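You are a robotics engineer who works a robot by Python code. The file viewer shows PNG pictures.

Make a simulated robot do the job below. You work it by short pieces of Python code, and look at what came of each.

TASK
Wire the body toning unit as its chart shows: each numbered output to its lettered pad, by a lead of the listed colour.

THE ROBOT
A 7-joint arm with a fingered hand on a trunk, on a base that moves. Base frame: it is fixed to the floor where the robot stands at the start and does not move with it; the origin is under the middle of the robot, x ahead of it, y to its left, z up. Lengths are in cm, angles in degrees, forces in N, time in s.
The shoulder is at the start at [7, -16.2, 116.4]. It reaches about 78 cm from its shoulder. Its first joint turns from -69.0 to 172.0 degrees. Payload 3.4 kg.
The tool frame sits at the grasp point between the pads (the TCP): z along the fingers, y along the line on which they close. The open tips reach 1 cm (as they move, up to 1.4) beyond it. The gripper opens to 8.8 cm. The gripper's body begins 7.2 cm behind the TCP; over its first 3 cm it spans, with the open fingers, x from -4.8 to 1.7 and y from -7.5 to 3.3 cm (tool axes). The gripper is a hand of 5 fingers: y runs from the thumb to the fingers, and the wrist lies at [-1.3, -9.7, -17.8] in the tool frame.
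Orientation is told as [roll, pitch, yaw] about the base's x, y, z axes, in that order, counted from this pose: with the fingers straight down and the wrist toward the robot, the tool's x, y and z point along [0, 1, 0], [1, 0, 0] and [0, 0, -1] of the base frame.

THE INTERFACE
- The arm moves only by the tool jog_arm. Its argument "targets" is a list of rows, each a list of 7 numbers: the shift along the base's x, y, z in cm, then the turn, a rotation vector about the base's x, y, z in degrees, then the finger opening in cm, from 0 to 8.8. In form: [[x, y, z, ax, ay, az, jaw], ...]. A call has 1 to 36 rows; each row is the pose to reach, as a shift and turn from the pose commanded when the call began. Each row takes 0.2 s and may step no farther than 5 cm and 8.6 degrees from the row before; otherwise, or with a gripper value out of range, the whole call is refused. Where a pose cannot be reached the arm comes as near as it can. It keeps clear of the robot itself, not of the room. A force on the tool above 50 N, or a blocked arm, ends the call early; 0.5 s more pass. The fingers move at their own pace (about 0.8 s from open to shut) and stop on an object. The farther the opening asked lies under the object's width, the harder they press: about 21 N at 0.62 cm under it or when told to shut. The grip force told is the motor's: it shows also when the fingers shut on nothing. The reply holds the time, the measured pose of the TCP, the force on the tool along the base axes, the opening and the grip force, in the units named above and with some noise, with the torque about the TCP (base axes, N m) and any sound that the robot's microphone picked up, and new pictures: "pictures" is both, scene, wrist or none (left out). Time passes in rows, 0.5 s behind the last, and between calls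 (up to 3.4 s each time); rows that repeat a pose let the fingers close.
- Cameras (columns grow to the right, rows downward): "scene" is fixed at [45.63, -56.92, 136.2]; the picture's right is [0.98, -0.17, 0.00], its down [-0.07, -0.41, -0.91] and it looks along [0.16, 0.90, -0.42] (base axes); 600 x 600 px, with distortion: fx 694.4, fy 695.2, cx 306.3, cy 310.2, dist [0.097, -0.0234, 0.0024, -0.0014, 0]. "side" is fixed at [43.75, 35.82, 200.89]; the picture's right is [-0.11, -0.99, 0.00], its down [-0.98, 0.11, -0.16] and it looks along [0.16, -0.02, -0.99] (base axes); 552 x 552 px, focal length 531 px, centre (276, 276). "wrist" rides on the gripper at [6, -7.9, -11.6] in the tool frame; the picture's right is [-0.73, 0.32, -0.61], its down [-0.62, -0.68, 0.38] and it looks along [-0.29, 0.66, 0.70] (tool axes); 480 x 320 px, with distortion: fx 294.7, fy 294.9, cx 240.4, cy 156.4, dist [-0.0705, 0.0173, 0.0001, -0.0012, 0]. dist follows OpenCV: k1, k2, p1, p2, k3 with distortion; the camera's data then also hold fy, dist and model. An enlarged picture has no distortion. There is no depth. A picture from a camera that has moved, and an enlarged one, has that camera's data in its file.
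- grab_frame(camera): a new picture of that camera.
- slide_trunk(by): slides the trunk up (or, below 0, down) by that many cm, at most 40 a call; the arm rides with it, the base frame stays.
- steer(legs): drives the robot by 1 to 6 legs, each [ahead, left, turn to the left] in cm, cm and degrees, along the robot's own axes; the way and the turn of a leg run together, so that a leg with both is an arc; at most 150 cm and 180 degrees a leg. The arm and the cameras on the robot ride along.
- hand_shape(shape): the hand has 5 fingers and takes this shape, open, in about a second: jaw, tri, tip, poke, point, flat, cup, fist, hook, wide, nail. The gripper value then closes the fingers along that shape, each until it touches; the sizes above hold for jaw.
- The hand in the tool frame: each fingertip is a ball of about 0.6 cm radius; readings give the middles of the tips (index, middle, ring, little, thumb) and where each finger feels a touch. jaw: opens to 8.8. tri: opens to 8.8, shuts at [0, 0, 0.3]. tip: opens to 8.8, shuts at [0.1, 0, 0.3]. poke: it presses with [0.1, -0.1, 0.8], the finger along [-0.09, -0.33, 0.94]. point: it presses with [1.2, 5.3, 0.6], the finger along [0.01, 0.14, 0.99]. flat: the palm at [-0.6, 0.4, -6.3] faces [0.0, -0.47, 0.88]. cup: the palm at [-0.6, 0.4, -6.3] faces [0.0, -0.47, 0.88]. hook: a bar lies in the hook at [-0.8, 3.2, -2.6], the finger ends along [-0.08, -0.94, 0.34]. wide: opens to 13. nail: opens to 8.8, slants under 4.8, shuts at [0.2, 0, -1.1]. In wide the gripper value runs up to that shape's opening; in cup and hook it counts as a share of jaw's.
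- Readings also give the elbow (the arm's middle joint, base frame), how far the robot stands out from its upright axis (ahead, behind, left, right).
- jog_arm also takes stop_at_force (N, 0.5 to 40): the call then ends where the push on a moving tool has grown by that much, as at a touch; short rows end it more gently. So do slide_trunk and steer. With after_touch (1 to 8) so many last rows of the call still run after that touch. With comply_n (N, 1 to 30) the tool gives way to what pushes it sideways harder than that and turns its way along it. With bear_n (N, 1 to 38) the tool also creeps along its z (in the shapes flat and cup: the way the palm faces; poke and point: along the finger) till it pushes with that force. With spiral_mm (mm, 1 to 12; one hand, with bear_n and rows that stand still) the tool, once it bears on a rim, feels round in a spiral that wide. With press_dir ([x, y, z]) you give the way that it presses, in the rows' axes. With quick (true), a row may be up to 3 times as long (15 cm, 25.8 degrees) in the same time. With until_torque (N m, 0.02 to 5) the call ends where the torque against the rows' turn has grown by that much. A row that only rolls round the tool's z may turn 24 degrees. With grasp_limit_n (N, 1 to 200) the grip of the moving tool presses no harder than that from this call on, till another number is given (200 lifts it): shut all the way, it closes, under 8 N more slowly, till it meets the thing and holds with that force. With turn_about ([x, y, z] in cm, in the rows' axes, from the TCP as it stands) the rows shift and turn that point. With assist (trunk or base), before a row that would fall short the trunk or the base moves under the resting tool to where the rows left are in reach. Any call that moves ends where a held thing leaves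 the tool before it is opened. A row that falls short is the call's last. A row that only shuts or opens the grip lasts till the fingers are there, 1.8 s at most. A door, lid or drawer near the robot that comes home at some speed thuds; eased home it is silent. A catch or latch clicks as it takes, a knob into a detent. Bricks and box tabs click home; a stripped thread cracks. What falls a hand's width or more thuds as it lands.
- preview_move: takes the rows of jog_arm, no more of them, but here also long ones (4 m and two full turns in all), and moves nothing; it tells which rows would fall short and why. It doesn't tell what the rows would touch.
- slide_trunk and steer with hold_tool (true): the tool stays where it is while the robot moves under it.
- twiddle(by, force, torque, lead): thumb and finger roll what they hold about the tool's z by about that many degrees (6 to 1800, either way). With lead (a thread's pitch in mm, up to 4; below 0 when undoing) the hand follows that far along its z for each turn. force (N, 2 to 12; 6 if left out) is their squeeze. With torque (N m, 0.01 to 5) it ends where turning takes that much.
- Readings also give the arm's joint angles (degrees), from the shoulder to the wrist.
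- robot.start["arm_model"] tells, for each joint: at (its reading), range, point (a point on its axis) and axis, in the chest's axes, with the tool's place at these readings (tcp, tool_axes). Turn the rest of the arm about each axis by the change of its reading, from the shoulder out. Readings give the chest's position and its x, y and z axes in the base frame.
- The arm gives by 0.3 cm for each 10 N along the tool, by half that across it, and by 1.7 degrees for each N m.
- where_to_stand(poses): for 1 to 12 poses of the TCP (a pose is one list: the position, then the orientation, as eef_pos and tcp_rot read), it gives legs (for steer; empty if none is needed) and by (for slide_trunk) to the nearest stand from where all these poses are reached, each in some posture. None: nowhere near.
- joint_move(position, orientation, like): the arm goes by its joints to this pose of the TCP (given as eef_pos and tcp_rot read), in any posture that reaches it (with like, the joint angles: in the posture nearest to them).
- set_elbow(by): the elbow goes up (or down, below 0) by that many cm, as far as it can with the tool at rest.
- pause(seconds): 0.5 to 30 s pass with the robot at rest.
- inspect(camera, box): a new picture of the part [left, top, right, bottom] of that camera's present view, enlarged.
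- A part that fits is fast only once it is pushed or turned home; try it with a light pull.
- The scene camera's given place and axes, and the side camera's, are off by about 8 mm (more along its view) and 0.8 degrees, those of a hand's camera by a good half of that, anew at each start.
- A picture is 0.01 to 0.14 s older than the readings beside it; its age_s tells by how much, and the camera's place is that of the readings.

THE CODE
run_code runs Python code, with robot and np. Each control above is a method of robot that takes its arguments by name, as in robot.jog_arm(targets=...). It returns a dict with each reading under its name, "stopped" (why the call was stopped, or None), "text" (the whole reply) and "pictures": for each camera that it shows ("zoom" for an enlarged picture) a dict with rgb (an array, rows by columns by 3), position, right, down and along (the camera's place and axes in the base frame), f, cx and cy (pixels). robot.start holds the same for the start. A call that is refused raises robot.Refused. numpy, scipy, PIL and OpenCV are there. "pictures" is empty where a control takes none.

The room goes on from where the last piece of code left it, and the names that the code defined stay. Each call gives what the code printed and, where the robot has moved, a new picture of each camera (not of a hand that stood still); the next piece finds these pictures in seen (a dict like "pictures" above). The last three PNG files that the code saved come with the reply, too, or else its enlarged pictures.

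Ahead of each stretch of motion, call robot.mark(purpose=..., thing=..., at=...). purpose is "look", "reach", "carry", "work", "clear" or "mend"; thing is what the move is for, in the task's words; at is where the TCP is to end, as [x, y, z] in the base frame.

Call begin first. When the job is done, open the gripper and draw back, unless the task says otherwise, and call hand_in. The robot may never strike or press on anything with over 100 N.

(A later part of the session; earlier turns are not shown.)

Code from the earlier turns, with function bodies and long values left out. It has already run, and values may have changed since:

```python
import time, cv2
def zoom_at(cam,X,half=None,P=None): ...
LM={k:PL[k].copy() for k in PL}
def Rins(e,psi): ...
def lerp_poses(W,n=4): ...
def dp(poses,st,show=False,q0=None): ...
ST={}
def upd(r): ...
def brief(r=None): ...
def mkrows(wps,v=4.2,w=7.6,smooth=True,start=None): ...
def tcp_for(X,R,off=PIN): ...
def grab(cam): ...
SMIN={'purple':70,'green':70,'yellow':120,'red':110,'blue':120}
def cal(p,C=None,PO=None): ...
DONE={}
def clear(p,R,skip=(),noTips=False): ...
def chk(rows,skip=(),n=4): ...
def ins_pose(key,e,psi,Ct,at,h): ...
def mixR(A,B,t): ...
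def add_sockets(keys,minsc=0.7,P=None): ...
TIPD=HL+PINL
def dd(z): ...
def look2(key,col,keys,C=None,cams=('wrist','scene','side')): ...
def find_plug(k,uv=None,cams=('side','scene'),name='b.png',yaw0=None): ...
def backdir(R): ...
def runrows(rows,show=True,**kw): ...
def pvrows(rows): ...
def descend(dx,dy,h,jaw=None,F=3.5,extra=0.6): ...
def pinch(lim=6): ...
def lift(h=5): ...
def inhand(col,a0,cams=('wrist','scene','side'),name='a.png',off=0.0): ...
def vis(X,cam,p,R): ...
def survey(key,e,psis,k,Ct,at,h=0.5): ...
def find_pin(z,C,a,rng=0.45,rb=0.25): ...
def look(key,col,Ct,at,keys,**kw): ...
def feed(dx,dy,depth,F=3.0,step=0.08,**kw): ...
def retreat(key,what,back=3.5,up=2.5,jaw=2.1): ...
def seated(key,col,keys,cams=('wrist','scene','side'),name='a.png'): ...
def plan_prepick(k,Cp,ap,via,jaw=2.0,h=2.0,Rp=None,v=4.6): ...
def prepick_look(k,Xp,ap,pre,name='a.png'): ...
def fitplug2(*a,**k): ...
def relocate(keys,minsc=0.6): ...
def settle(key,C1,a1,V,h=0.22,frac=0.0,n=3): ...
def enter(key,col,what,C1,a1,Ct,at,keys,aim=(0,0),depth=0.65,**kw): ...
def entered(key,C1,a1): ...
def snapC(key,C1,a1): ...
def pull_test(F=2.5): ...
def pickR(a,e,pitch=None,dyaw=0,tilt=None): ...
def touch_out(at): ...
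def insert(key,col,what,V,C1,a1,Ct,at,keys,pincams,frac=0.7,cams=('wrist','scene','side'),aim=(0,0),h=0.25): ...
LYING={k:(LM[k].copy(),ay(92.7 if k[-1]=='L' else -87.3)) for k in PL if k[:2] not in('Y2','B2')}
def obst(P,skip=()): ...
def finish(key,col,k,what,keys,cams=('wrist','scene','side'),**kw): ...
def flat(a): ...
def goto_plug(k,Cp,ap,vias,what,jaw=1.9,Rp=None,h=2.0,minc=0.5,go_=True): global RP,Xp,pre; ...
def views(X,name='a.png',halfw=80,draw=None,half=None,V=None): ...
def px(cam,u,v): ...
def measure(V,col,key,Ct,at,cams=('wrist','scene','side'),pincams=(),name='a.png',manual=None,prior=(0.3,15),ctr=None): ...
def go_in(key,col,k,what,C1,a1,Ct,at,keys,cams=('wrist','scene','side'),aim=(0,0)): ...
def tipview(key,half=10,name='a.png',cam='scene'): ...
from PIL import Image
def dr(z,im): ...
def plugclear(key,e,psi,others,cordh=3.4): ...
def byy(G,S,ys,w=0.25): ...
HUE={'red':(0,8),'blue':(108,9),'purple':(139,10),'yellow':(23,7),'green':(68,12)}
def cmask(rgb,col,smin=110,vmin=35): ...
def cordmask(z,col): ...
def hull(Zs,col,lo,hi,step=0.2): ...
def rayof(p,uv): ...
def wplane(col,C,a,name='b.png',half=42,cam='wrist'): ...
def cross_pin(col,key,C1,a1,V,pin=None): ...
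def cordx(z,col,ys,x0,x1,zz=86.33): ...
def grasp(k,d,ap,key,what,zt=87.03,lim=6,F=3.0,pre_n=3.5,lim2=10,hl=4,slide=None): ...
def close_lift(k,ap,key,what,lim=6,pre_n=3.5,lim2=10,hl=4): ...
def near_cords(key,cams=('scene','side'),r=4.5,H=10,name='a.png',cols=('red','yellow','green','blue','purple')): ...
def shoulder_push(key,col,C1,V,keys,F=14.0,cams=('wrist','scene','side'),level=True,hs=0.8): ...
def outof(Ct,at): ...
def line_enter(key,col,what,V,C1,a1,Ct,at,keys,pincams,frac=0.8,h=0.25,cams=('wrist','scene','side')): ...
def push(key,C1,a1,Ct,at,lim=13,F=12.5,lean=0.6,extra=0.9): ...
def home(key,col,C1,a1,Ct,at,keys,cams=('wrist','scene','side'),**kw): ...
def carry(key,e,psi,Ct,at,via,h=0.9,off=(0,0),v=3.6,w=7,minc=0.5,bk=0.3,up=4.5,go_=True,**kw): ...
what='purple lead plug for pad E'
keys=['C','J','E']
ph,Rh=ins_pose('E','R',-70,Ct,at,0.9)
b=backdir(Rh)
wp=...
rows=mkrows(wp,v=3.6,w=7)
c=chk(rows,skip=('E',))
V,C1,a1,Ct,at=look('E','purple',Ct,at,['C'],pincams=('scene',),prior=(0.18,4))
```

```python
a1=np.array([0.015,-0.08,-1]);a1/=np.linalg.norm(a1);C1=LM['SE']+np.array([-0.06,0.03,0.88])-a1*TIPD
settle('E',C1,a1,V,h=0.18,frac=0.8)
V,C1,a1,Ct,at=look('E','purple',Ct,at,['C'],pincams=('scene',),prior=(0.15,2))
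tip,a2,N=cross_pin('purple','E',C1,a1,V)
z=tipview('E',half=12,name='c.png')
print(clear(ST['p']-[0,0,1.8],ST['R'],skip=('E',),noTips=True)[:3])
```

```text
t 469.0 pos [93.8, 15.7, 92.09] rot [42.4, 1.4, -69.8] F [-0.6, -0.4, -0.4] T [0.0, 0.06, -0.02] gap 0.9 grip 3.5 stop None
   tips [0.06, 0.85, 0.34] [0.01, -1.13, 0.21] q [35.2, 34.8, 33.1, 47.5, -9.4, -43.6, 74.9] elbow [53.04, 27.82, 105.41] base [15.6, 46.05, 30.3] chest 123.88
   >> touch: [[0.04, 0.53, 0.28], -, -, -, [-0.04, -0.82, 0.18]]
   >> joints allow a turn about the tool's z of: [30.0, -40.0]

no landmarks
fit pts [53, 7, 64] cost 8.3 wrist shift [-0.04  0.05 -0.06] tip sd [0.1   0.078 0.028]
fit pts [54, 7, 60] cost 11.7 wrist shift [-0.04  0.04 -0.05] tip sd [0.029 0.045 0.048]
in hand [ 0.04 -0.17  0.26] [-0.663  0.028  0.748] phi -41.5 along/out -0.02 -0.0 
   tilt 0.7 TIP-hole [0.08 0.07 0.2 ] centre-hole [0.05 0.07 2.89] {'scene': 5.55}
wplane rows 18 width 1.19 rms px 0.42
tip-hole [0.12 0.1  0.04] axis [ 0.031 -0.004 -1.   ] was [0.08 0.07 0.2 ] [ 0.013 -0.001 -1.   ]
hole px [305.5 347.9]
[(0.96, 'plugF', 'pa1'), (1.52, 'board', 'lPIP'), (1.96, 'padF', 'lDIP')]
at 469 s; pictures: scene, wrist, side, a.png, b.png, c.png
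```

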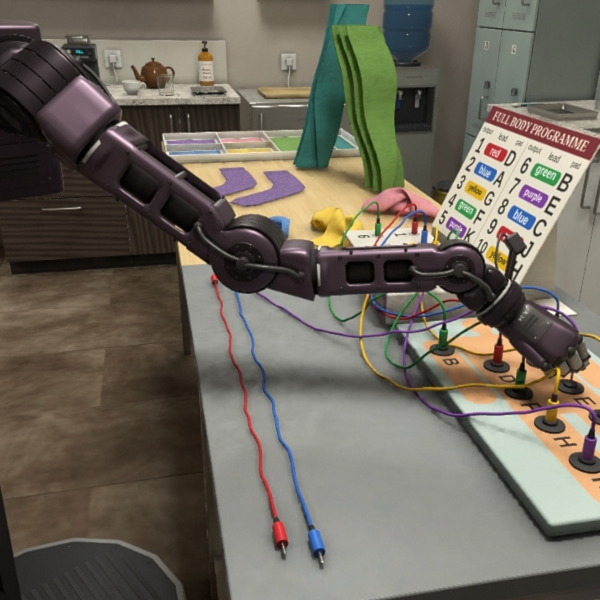

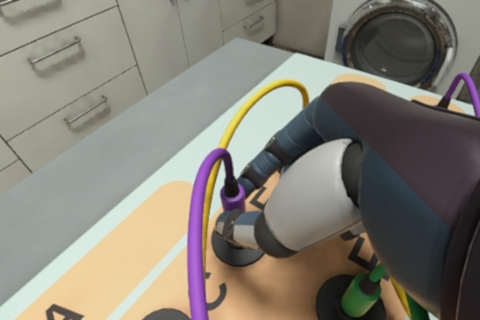

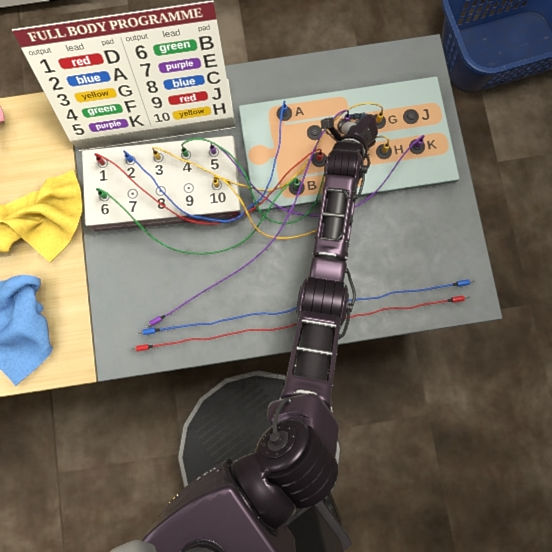

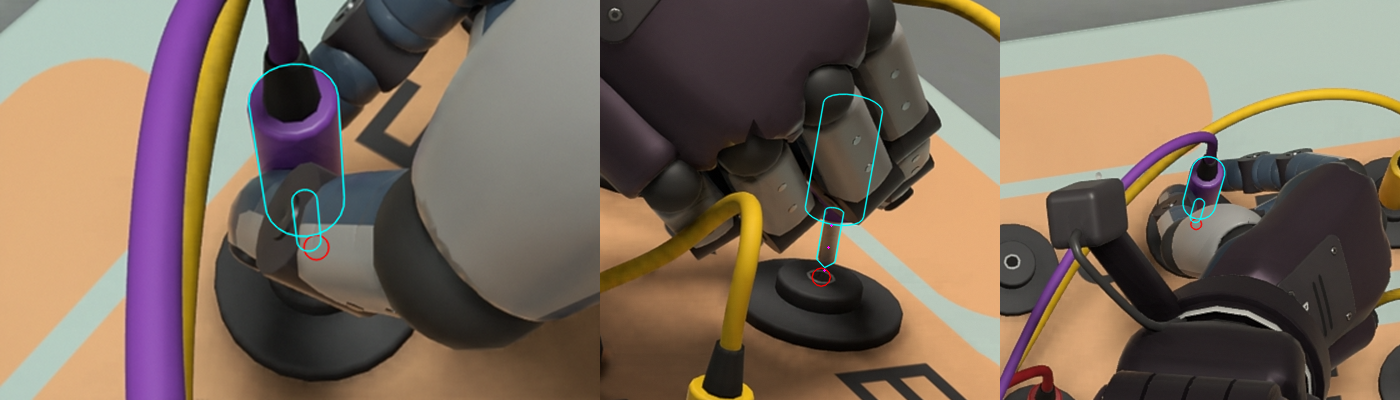

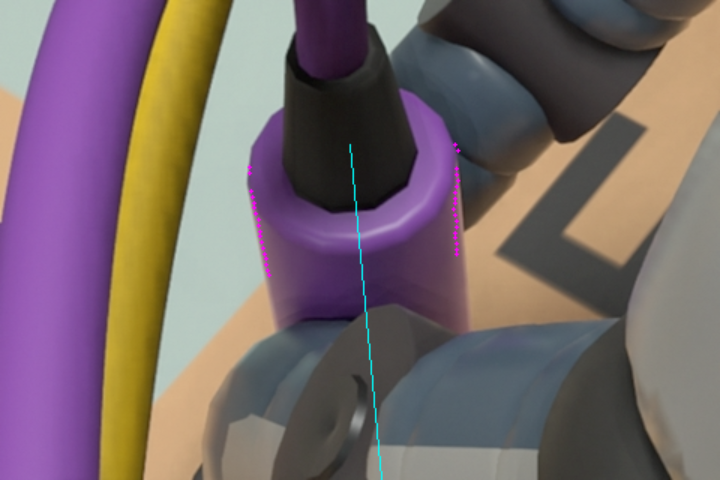

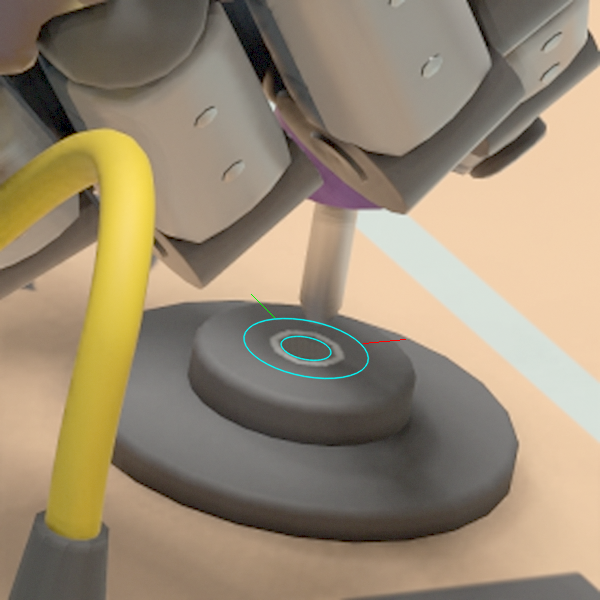

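```python
keys=['C']
C1=LM['SE']+np.array([0.07,-0.01,0.24])-a1*TIPD
V,C1,a1,Ct,at=enter('E','purple',what,C1,a1,Ct,at,keys,name='a.png',prior=(0.15,3),depth=0.75)
ok=entered('E',C1,a1);o_=outof(Ct,at);print('ENTERED',ok,o_,touch_out(at))
z=tipview('E',half=12,name='c.png')
```

```text
t 472.2 pos [93.84, 15.71, 91.3] rot [42.4, 1.4, -69.8] F [-0.2, -1.2, 0.2] T [-0.04, -0.01, -0.01] gap 0.77 grip 8.2 stop stopped in row 13: the force on the tool changed by as much as was asked; the commanded pose now lies on the row's line, as far along as the tool got
   tips [0.12, 0.72, 0.33] [-0.08, -1.22, 0.26] q [35.0, 34.7, 33.2, 46.3, -9.7, -42.2, 75.3] elbow [53.08, 27.61, 105.43] base [15.6, 46.05, 30.3] chest 123.88
   >> touch: [[0.09, 0.43, 0.3], -, -, -, [0.03, -0.78, 0.22]]
   >> joints allow a turn about the tool's z of: [30.0, -40.0]
   >> stopped in row 13: the force on the tool changed by as much as was asked; the commanded pose now lies on the row's line, as far along as the tool got

no landmarks
fit pts [52, 8, 65] cost 10.1 wrist shift [-0.    0.05 -0.05] tip sd [0.107 0.067 0.032]
in hand [ 0.12 -0.34  0.16] [-0.642  0.036  0.766] phi -39.9 along/out -0.18 -0.01 
   tilt 2.4 TIP-hole [ 0.06  0.18 -0.48] centre-hole [-0.05  0.17  2.2 ] {}
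ENTERED True -0.00915936678502503 0.02
hole px [305.5 347.9]
at 472 s; pictures: scene, wrist, side, a.png, c.png
```

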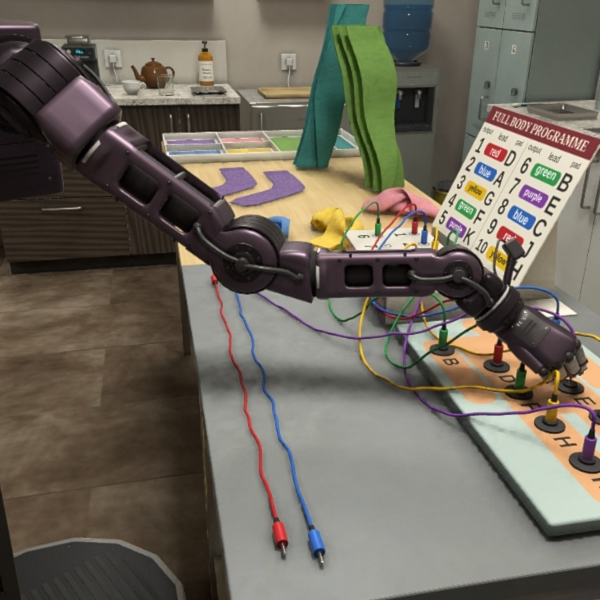

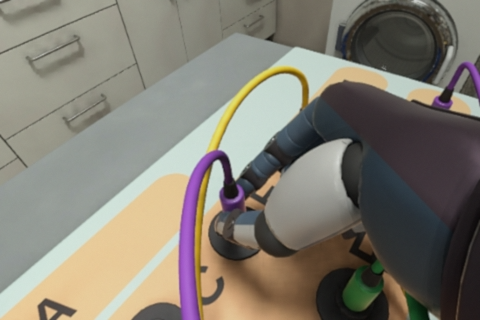

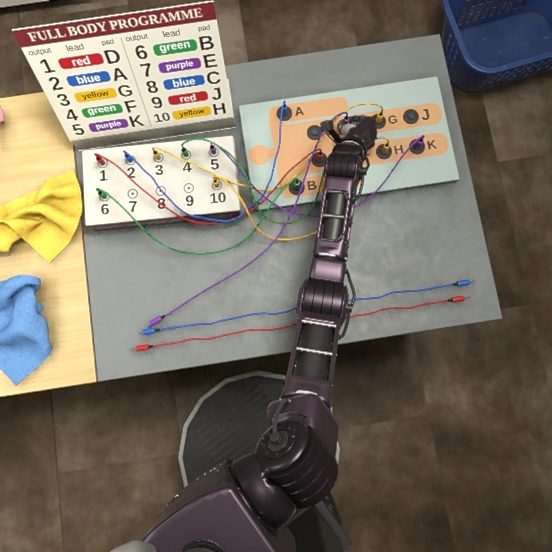

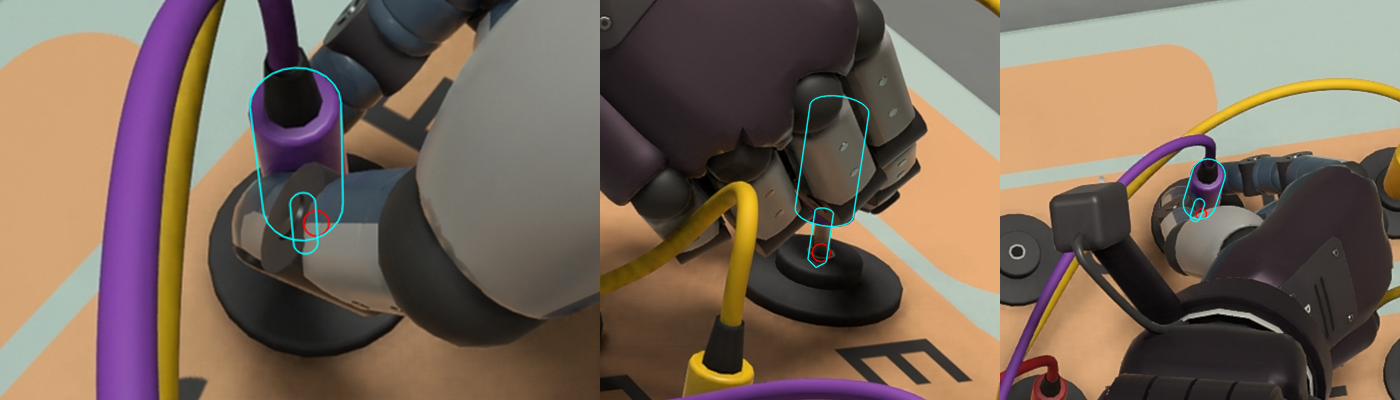

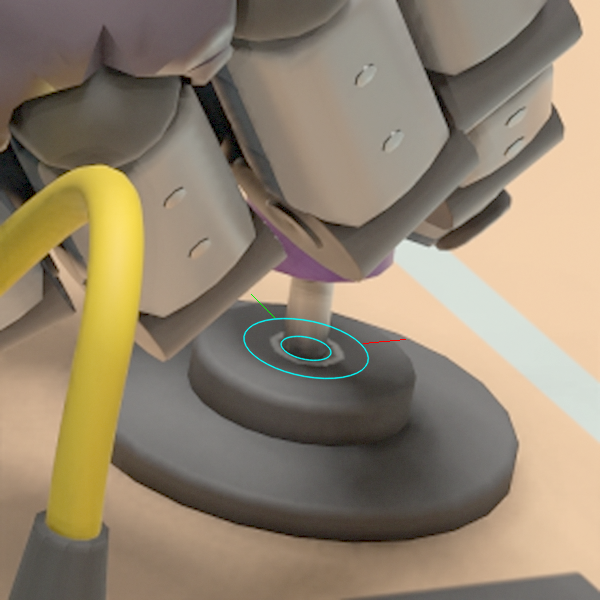

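```python
sn,(V,C1,a1,Ct,at)=home('E','purple',C1,a1,Ct,at,keys,lim=14,F=13,extra=1.0);print(sn)
```

```text
lean [ 0.07 -0.1 ] depth 1.87
t 474.9 pos [93.68, 15.5, 90.2] rot [42.9, 1.1, -70.0] F [-0.7, -0.3, 10.6] T [0.01, -0.01, 0.03] gap 0.64 grip 13.7 stop None
   tips [0.12, 0.72, 0.33] [0.23, -1.2, 0.21] q [36.0, 35.2, 33.1, 41.1, -10.5, -37.7, 76.2] elbow [53.25, 27.63, 105.68] base [15.6, 46.05, 30.3] chest 123.85
   >> touch: [[0.13, 0.45, 0.26], -, -, -, [0.22, -0.77, 0.27]]
   >> joints allow a turn about the tool's z of: [20.0, -40.0]
   >> heard: snap
SNAP True

no landmarks
fit pts [51, 5, 71] cost 10.0 wrist shift [-0.09  0.01 -0.07] tip sd [0.081 0.06  0.052]
in hand [ 0.31 -0.31  0.11] [-0.651 -0.037  0.759] phi -40.6 along/out -0.2 0.0 
   tilt 4.0 TIP-hole [ 0.07  0.16 -1.4 ] centre-hole [ 0.02 -0.02  1.29] {}
True
at 475 s; pictures: scene, wrist, side, b.png
```

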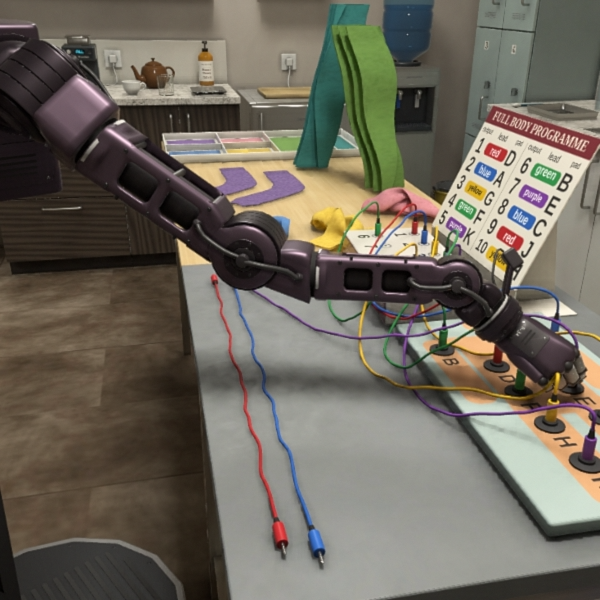

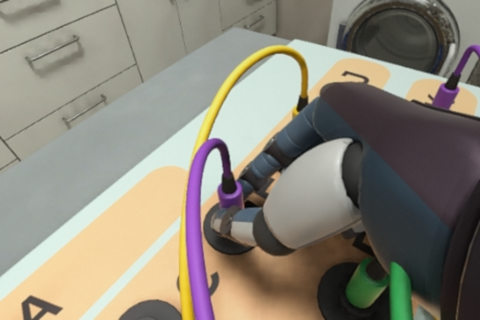

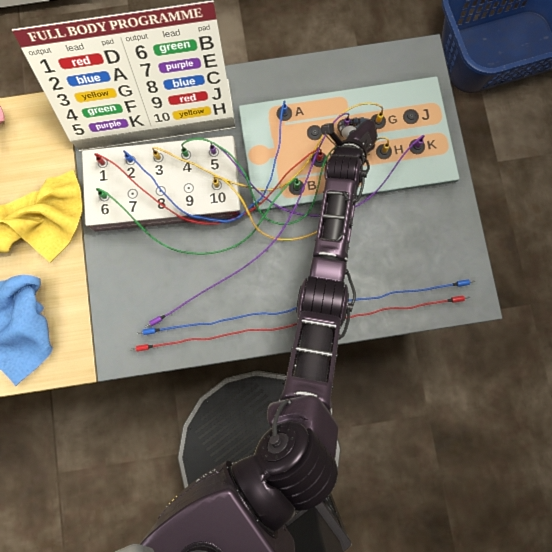

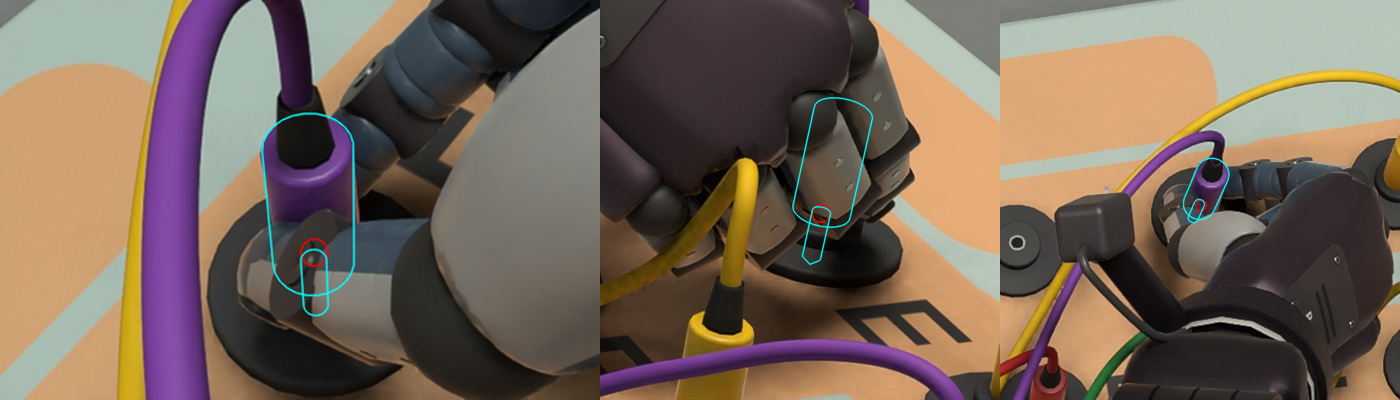

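```python
def retreat_steep(key,what,path=((0.8,1.2),(1.8,3.2),(2.6,6.0),(3.2,8.5)),jaw=2.1):
    b=backdir(ST['R']);rows=[[0,0,0,0,0,0,jaw]]+[list(b*x+[0,0,z])+[0,0,0,jaw] for x,z in path];chk(rows,skip=(key,))
    robot.mark(purpose='clear',thing=what,at=(ST['p']+rows[-1][:3]).round(1).tolist());return runrows(rows,show=False)
pull_test();retreat_steep('E',what)
C,a=seated('E','purple',['C','J'],name='c.png')
if abs(C[2]-LM['SE'][2]-1.33)<0.15:DONE['E']='P1'
Cp,ap=find_plug('P1L',uv=(155,321),name='b.png',yaw0=112,cams=('side',)); ap=flat(ap)
near_cords('7',r=5)
print(DONE)
```

```text
pull: F [-0.5, 0.7, -0.2] pos [93.77, 15.69, 90.5] stopped in row 6:  []
clearance [(1.08, 'plugF', 'lDIP', 1), (1.5, 'board', 'tTip', 0), (1.99, 'plugH', 'lMCP', 0), (2.09, 'padF', 'lDIP', 0)]
J 0.2 [1.   0.28]; 
no landmarks
fit pts [99, 98, 11] cost 11.1 wrist shift [-0.07  0.01  0.02] tip sd [0.024 0.024 0.017]
SEATED? E centre-hole [-0.01  0.01  1.27] tilt 1.1
fit purple [55.27 61.76 86.92] [-0.396  0.918  0.   ] pts [110] cost/pt 0.93
P1L [55.27 61.76 86.92] yaw 113.3 was [55.69 68.68 86.92]
red n 605 nearest [ 0.7 -1.3  8.2] from [-2.9 -4.9  8.2] to [4.9 4.6 7.5]
green n 431 nearest [-2.6  2.5  7.5] from [-5.   0.4  6.6] to [-2.   4.9  6.7]
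{'3': 'Y2', 'G': 'Y2', 'A': 'B2', '2': 'B2', '5': 'P2', 'K': 'P2', 'D': 'R2', '1': 'R2', '4': 'G2', 'F': 'G2', 'B': 'G1', '6': 'G1', '10': 'Y1', 'H': 'Y1', 'E': 'P1'}
at 479 s; pictures: scene, wrist, side, c.png, b.png, a.png
```

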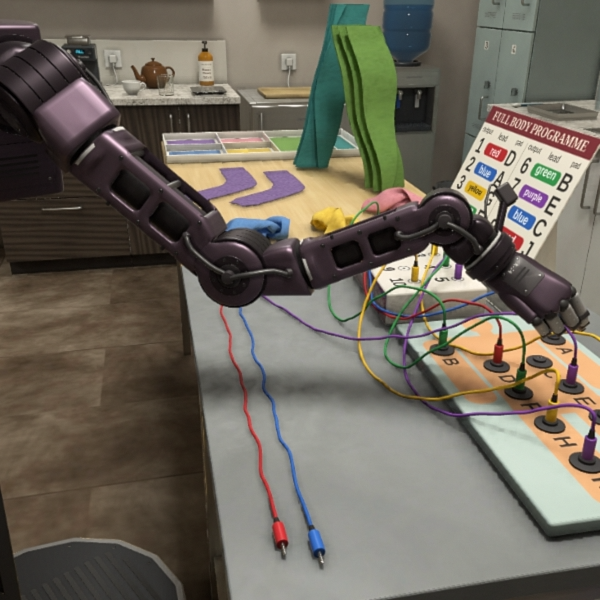

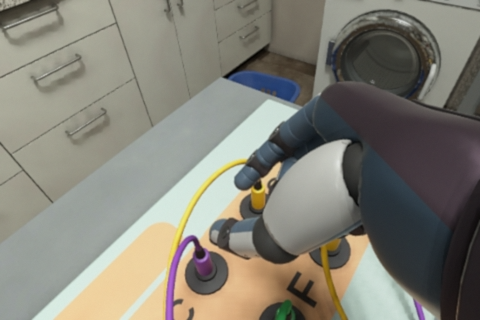

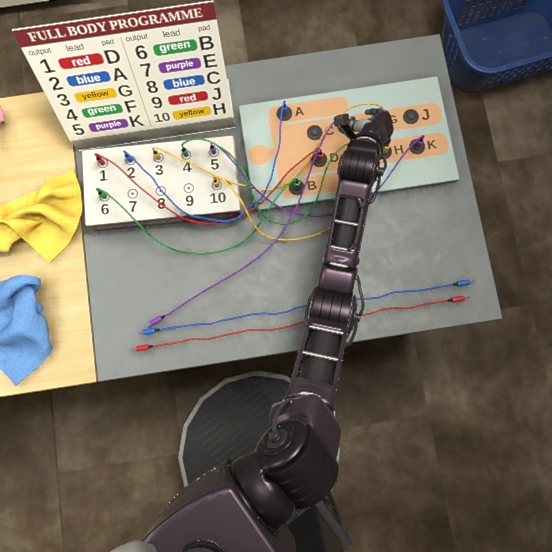

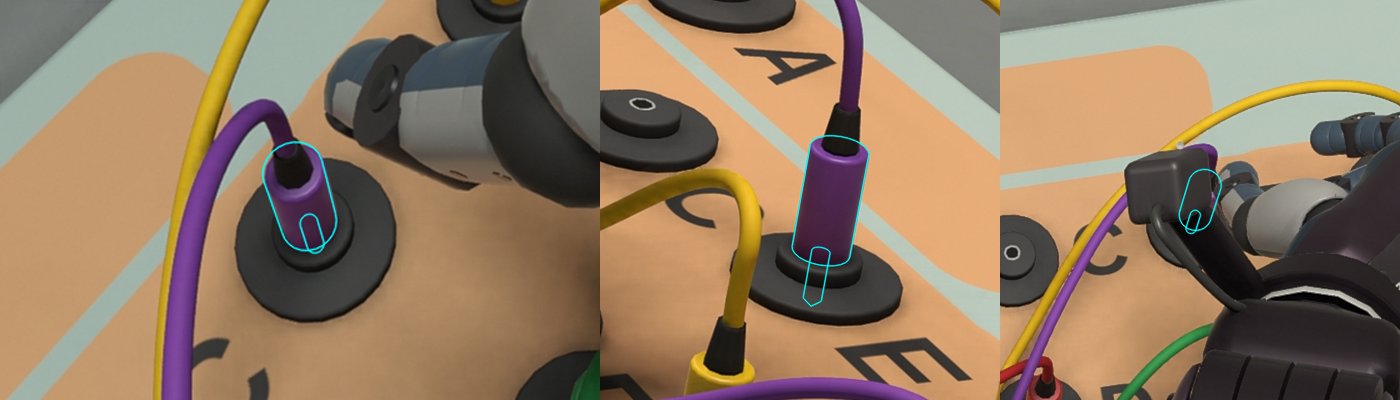

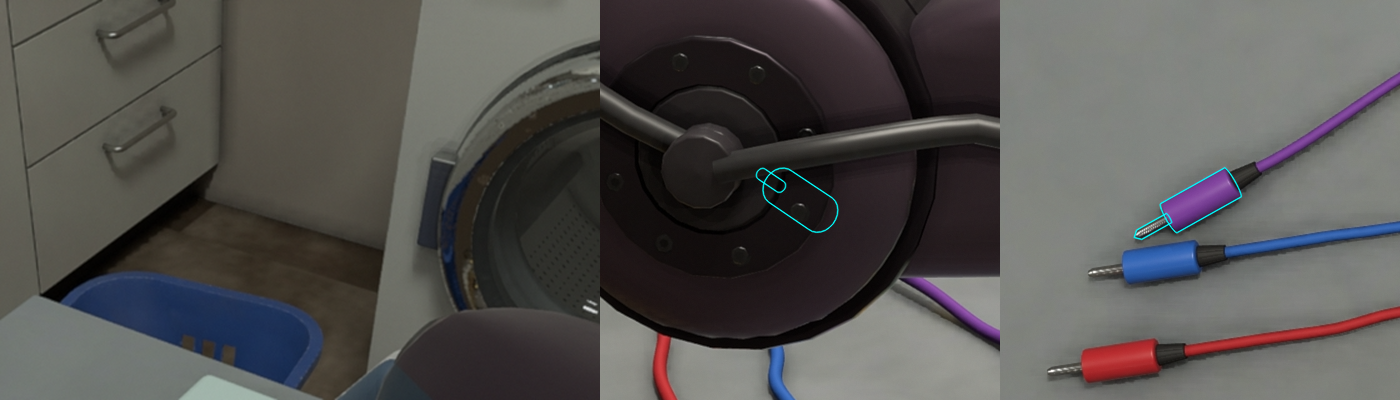

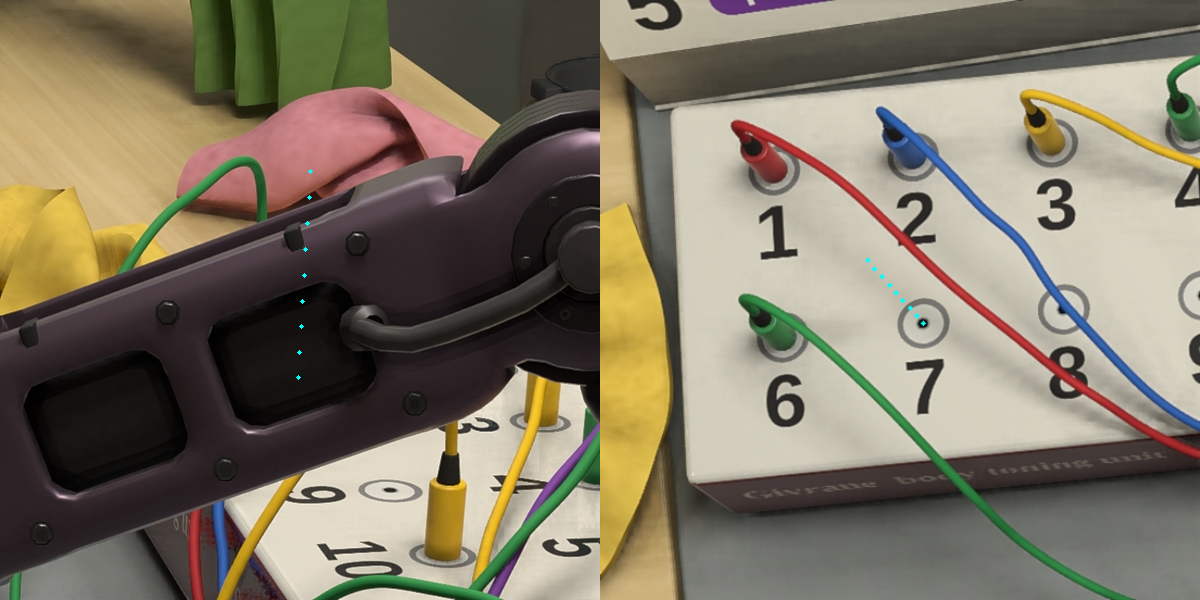

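```python
print(LYING['B1L'],LYING['R1L'])
Cb,ab=find_plug('B1L',uv=(150,331),cams=('side',),name='b.png');LYING['B1L']=(np.r_[Cb[:2],86.8],flat(ab))
LYING.pop('P1L',None)
def cycR(p,Rp,key,e,psi):
    q=LM['S'+key]+[0,0,1.3];return lerp_poses([(p,Rp),(p+[0,0,8],Rp),(q+[0,0,7],Rins(e,psi)),(q,Rins(e,psi))])
nx=np.array([ap[1],-ap[0],0])
for dyaw in (0,-6):
    Rp=pickR(ap,'L',dyaw=dyaw)
    for off in (0.2,0.6):
        p=tcp_for(np.r_[Cp[:2],86.8]+nx*off-ap*0.3,Rp);print(dyaw,off,clear(p,Rp)[:4])
    for cz in (124,128,131,135):
        print('   chest',cz,[round(dp(cycR(p,Rp,'7','L',psi),(15.6,46.05,30.3,cz))) for psi in (65,80)])
```

```text
(array([53.22717363, 63.35759171, 86.91986862]), array([-0.04710645,  0.99888987,  0.        ])) (array([49.90853875, 65.04836205, 86.91986862]), array([-0.04710645,  0.99888987,  0.        ]))
fit blue [53.22 63.29 86.92] [-0.04   0.999  0.   ] pts [101] cost/pt 0.41
B1L [53.22 63.29 86.92] yaw 92.3 was [53.23 63.36 86.92]
0 0.2 [(-0.02, 'B1L', 'tTip'), (0.01, 'table', 'tTip'), (3.69, 'R1L', 'tTip'), (15.33, 'unit', 'lMCP')]
0 0.6 [(0.01, 'table', 'tTip'), (0.18, 'B1L', 'tTip'), (3.92, 'R1L', 'tTip'), (14.96, 'unit', 'lMCP')]
   chest 124 [14, 14]
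   chest 128 [20, 20]
   chest 131 [25, 25]
   chest 135 [30, 32]
-6 0.2 [(-0.15, 'B1L', 'tTip'), (0.01, 'table', 'tTip'), (3.57, 'R1L', 'tTip'), (15.99, 'unit', 'lMCP')]
-6 0.6 [(0.01, 'table', 'tTip'), (0.07, 'B1L', 'tTip'), (3.81, 'R1L', 'tTip'), (15.63, 'unit', 'lMCP')]
   chest 124 [12, 12]
   chest 128 [18, 18]
   chest 131 [23, 23]
   chest 135 [29, 30]
at 479 s; pictures: b.png
```

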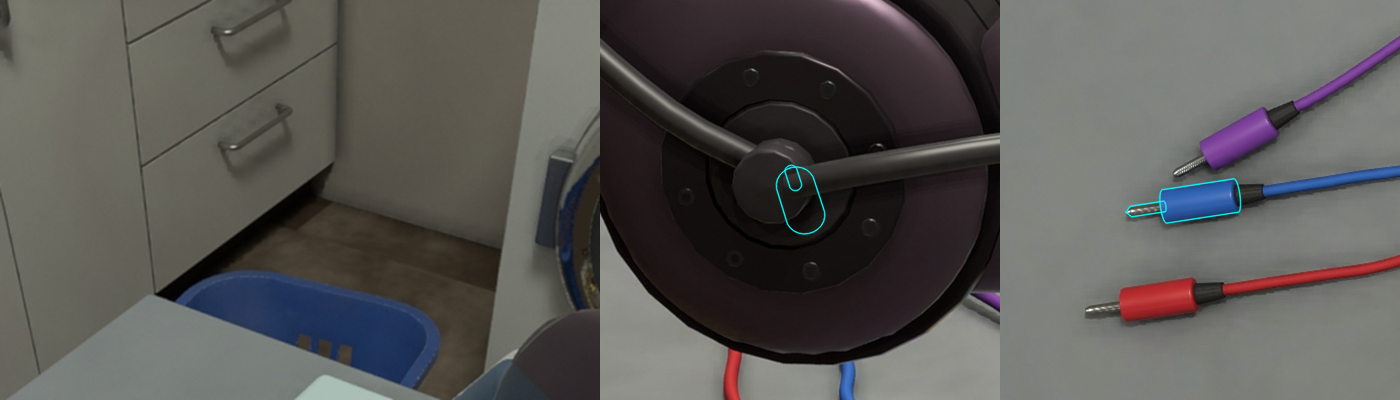

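```python
what='purple lead plug for output 7'
Cq=Cp+nx*0.22-ap*0.25;Rp=pickR(ap,'L')
robot.mark(purpose='reach',thing=what,at=tcp_for(np.r_[Cq[:2],86.8],Rp).round(1).tolist())
upd(robot.slide_trunk(by=7));brief()
vias=[[((76,30,105),0.4),((60,54,99),0.92)],[((72,35,106),0.6)],[((74,35,105),0.25),((60,55,101),0.85)]]
d=goto_plug('P1L',Cq,ap,vias,what,Rp=Rp)
```

```text
t 480.5 pos [91.06, 14.29, 105.96] rot [42.4, 1.4, -69.8] F [-0.4, -0.2, -1.2] T [-0.02, -0.01, 0.02] gap 2.22 grip 0.1 stop None
   tips [0.12, 1.65, 0.3] [0.05, -1.77, 0.3] q [29.3, 35.8, 36.4, 68.8, -3.3, -61.3, 70.2] elbow [51.48, 25.81, 110.76] base [15.6, 46.05, 30.3] chest 130.82
clearance [(1.22, 'B1L', 'tTip', 16), (2.13, 'table', 'tTip', 16), (4.07, 'R1L', 'tTip', 16), (11.08, 'unit', 'iTip', 7)]
via [((76, 30, 105), 0.4), ((60, 54, 99), 0.92)] 17 rows; at pick [(0.71, 'table', 'lPIP'), (1.24, 'B1L', 'tIP'), (4.14, 'R1L', 'tIP')]
t 485.0 pos [55.51, 61.43, 89.11] rot [39.0, 0.8, 23.1] F [-1.2, -0.2, 0.3] T [0.01, -0.02, -0.01] gap 1.95 grip 0.0 stop None
   tips [0.01, 1.61, 0.35] [0.08, -1.63, 0.25] q [-7.1, 16.9, -11.7, 110.1, 31.5, -50.3, 32.9] elbow [33.07, 28.12, 101.06] base [15.6, 46.05, 30.3] chest 130.88
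   >> joints allow a turn about the tool's z of: [40.0, -30.0]
cam tool [55.76 61.35 89.23] reading [55.51 61.43 89.11] to go [ 0.03  0.02 -0.05]
at 485 s; pictures: scene, wrist, side, a.png
```

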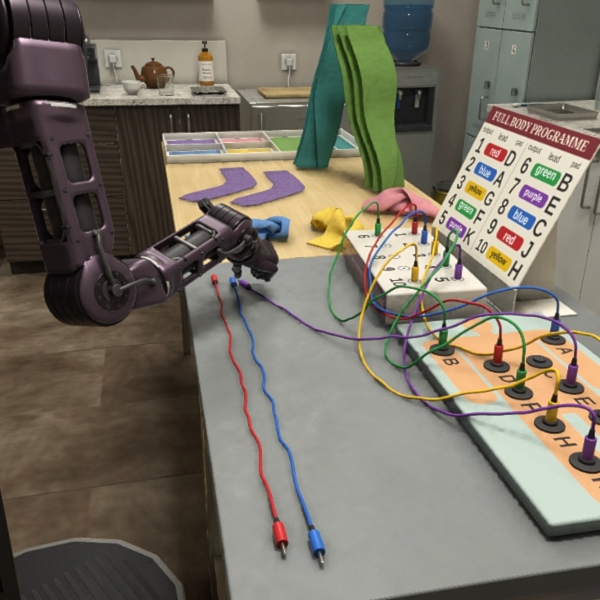

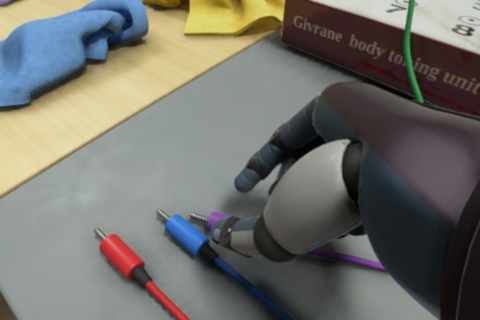

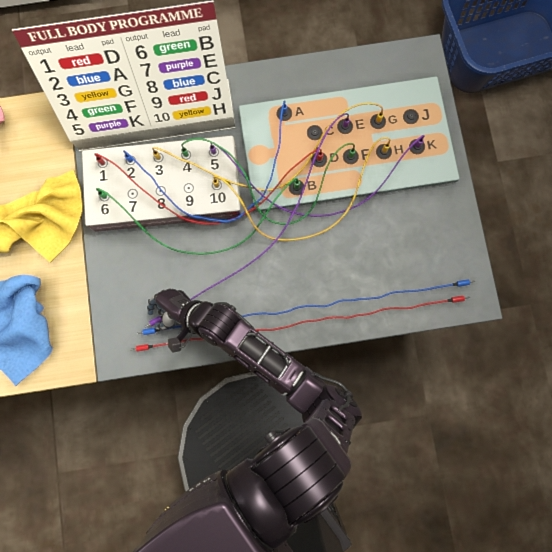

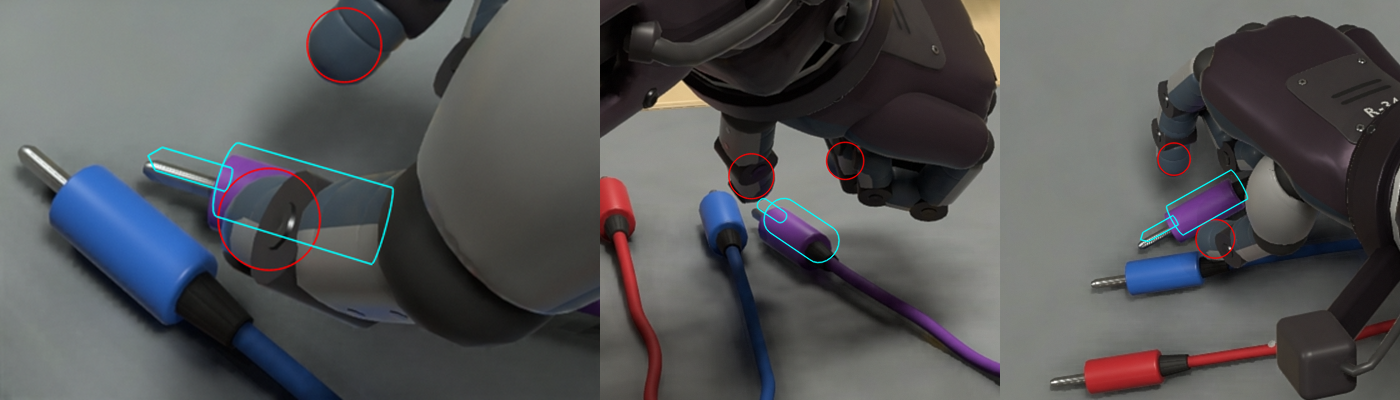

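```python
o=grasp('P1L',d,ap,'7',what,zt=87.0,pre_n=4.5,lim2=7,slide=(nx[0]*0.22,nx[1]*0.22))
if o is not None:
    Ct,at=o; survey('7','L',[60,70,80,90],'P1L',Ct,at)
```

```text
t 488.1 pos [55.78, 61.47, 87.11] rot [39.0, 0.7, 23.0] F [-0.8, 0.3, 0.8] T [0.02, -0.02, 0.01] gap 1.91 grip 0.1 stop stopped in row 13: the force on the tool changed by as much as was asked; the commanded pose now lies on the row's line, as far along as the tool got
   tips [-0.03, 1.51, 0.28] [0.08, -1.63, 0.25] q [-6.8, 16.8, -12.7, 105.1, 32.8, -45.9, 30.5] elbow [33.27, 27.84, 100.72] base [15.6, 46.05, 30.3] chest 130.88
   >> touch: [[-0.37, 1.63, 0.81], -, -, -, -]
   >> joints allow a turn about the tool's z of: [40.0, -30.0]
   >> stopped in row 13: the force on the tool changed by as much as was asked; the commanded pose now lies on the row's line, as far along as the tool got
t 489.3 pos [55.88, 61.5, 87.01] rot [39.0, 0.8, 23.0] F [-0.7, -0.7, 3.2] T [-0.04, 0.04, 0.02] gap 0.71 grip 6.1 stop None
   tips [0.15, 1.04, 0.35] [0.11, -1.16, 0.31] q [-6.7, 16.9, -12.7, 104.7, 33.1, -45.6, 30.3] elbow [33.31, 28.14, 100.82] base [15.6, 46.05, 30.3] chest 130.88
   >> mean force: [1.06, -0.38, 4.46]
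   >> touch: [[0.01, 0.63, 0.33], -, -, -, [-0.2, -0.91, 0.6]]
   >> joints allow a turn about the tool's z of: [40.0, -30.0]
span 2.2 touch out 0.54
t 490.9 pos [55.94, 61.42, 90.81] rot [39.1, 0.8, 23.0] F [-0.2, -0.5, -0.6] T [0.0, -0.02, 0.0] gap 0.63 grip 3.3 stop None
   tips [0.15, 1.04, 0.35] [0.03, -1.13, 0.27] q [-6.3, 17.3, -11.2, 112.7, 31.2, -53.4, 34.6] elbow [33.58, 28.03, 101.16] base [15.6, 46.05, 30.3] chest 130.88
   >> touch: [[0.09, 0.6, 0.47], -, -, -, [0.04, -0.58, 0.28]]
   >> joints allow a turn about the tool's z of: [30.0, -30.0]
touch out 0.15
fit purple [55.68 61.99 90.44] [-0.455  0.89   0.022] pts [77, 47, 102] cost/pt 0.83
in hand [ 0.21 -0.01  0.68] [ 0.789 -0.072  0.611] phi 52.2 along 0.32 out 0.22 span 2.17
60 margin 12 scene tip/base 1.87 0.68 side tip/top -0.64 0.64 [(1.22, 'plug6', 'iPIP'), (1.52, 'unit', 'tIP')]
70 margin 12 scene tip/base 1.83 0.62 side tip/top -0.48 0.37 [(1.52, 'unit', 'tIP'), (1.84, 'plug6', 'iPIP')]
80 margin 14 scene tip/base 1.81 0.59 side tip/top -0.27 0.06 [(1.52, 'unit', 'tIP'), (2.15, 'plug6', 'mPIP')]
90 margin 15 scene tip/base 1.81 0.59 side tip/top -0.02 -0.28 [(1.52, 'unit', 'tIP'), (2.54, 'plug6', 'mPIP')]
at 491 s; pictures: scene, wrist, side, a.png
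```

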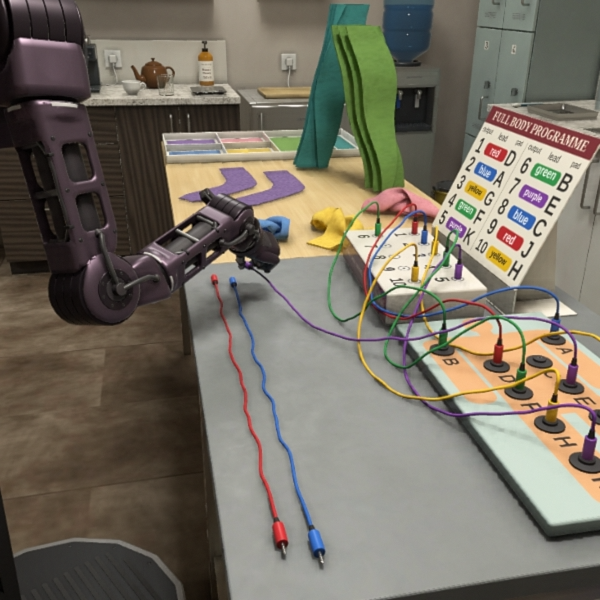

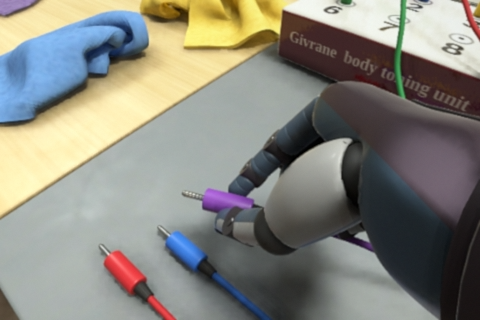

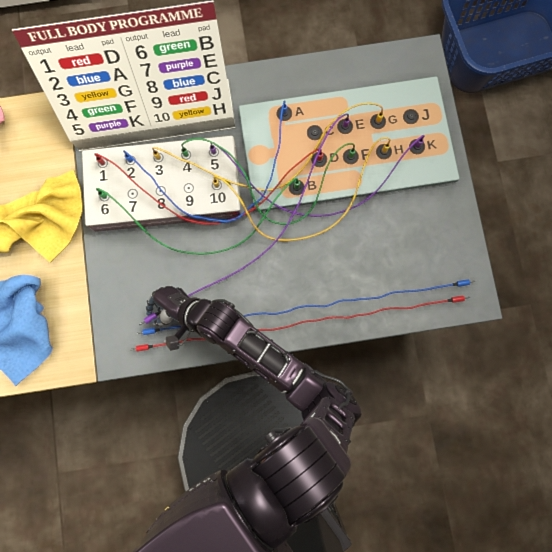

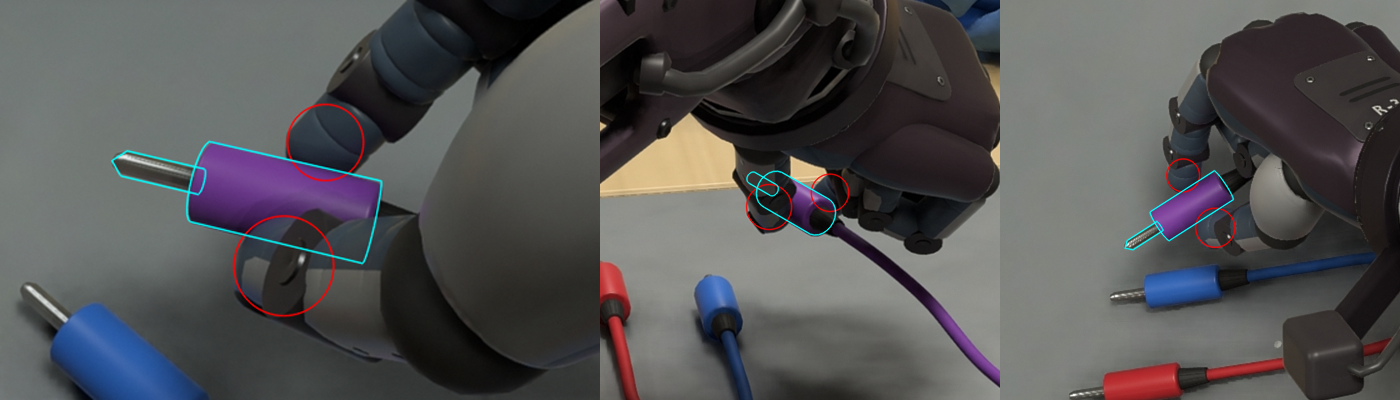

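```python
Z=[zoom_at(c,LM['S8']+[0,0,3],half=60,P=cal(grab(c))) for c in ('scene','side')]
S=LM['S7']
for col in ('red','blue','green'):
    G=hull(Z,col,S+[-8,-16,-1],S+[6,5,9],0.12);print(col);byy(G,S,np.arange(-14,4.1,2),w=0.13)
Image.fromarray(np.hstack([cv2.resize(z['rgb'],(600,600)) for z in Z])).save('a.png')
```

```text
red
  dy -14.0 [([-7.7, -0.6], 23)]
  dy -12.0 [([-7.1, -0.6], 34)]
  dy -10.0 [([-6.4, -0.2], 105)]
  dy -8.0 [([-5.1, 1.7], 42)]
  dy -6.0 [([-4.2, 8.5], 17), ([-3.6, 3.0], 47)]
  dy -4.0 [([-1.7, 4.2], 45), ([-2.2, 7.9], 24)]
  dy -2.0 [([0.3, 5.1], 42), ([0.1, 7.5], 76)]
  dy 0.0 [([2.5, 8.4], 12), ([2.6, 6.4], 54)]
  dy 2.0 [([5.7, 1.7], 6), ([4.4, 8.0], 144), ([4.7, 5.6], 9), ([5.2, 4.8], 3)]
  dy 4.0 [([5.4, 5.0], 6), ([5.1, 7.3], 199)]
blue
  dy -14.0 [([-6.8, -0.1], 104)]
  dy -12.0 [([-6.2, -0.1], 87)]
  dy -10.0 [([-5.1, 1.6], 77)]
  dy -8.0 [([-2.8, 3.5], 47)]
  dy -6.0 [([0.3, 5.6], 49)]
  dy -4.0 [([2.7, 6.9], 62)]
  dy -2.0 [([4.8, 7.0], 67)]
green
  dy -2.0 [([-8.0, 4.2], 9)]
  dy 0.0 [([-5.6, 6.4], 34)]
  dy 2.0 [([-3.3, 7.3], 45)]
  dy 4.0 [([-0.9, 1.9], 137), ([-2.0, 7.2], 70)]
at 491 s; pictures: a.png
```

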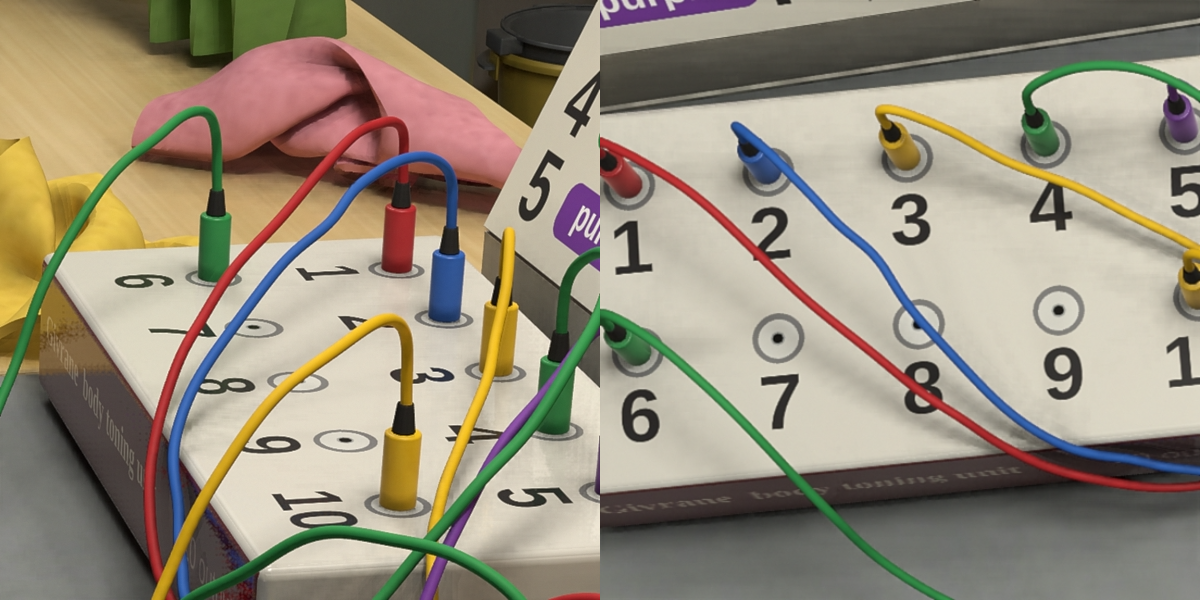

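```python
Ct,at=o;at2=at.copy();at2[1]=-0.02;at2/=np.linalg.norm(at2)
keys=['7','8','9']
if carry('7','L',75,Ct,at2,[((63,61,96),0.15),((75.5,62.5,104),0.72)],h=0.9,off=(-0.3,0.2),bk=0.2,up=7.2,grasp_limit_n=7):
    V,C1,a1,Ct,at=look('7','purple',Ct,at2,keys,pincams=('scene','wrist'))
```

```text
clearance [(2.6, 'plug6', 'iDIP', 19), (3.2, 'unit', 'tTip', 19), (5.79, 'table', 'tTip', 0), (5.88, 'B1L', 'tTip', 0)]
20 rows ok
t 495.8 pos [81.56, 63.86, 96.39] rot [-52.3, -1.3, 75.1] F [0.2, -0.2, 0.2] T [-0.01, -0.01, -0.02] gap 0.61 grip 3.3 stop None
   tips [0.09, 0.9, 0.41] [0.11, -1.21, 0.37] q [37.9, 25.7, -45.2, 77.1, -1.4, -43.6, -11.9] elbow [52.28, 35.41, 109.85] base [15.6, 46.05, 30.3] chest 130.81
   >> touch: [[0.06, 0.41, 0.37], -, -, -, [0.02, -0.69, 0.24]]
   >> joints allow a turn about the tool's z of: [100.0, -90.0]
7 0.73 [0.04 0.12]; 8 0.85 [0.05 0.13]; 
wrist offset [ 0.05 -0.09  0.07 -0.01 -0.01 -0.01] cost 0.6
fit pts [72, 61, 53] cost 11.8 wrist shift [ 0.02 -0.01  0.01] tip sd [0.051 0.063 0.019]
fit pts [70, 57, 49] cost 31.9 wrist shift [0.03 0.   0.06] tip sd [0.016 0.03  0.02 ]
in hand [ 0.24 -0.05  0.65] [0.827 0.045 0.56 ] phi 55.9 along/out 0.27 0.13 
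   tilt 5.3 TIP-hole [-0.52  0.49  0.8 ] centre-hole [-0.39  0.27  3.48] {'scene': 3.61, 'wrist': 4.44}
at 496 s; pictures: scene, wrist, side, a.png
```

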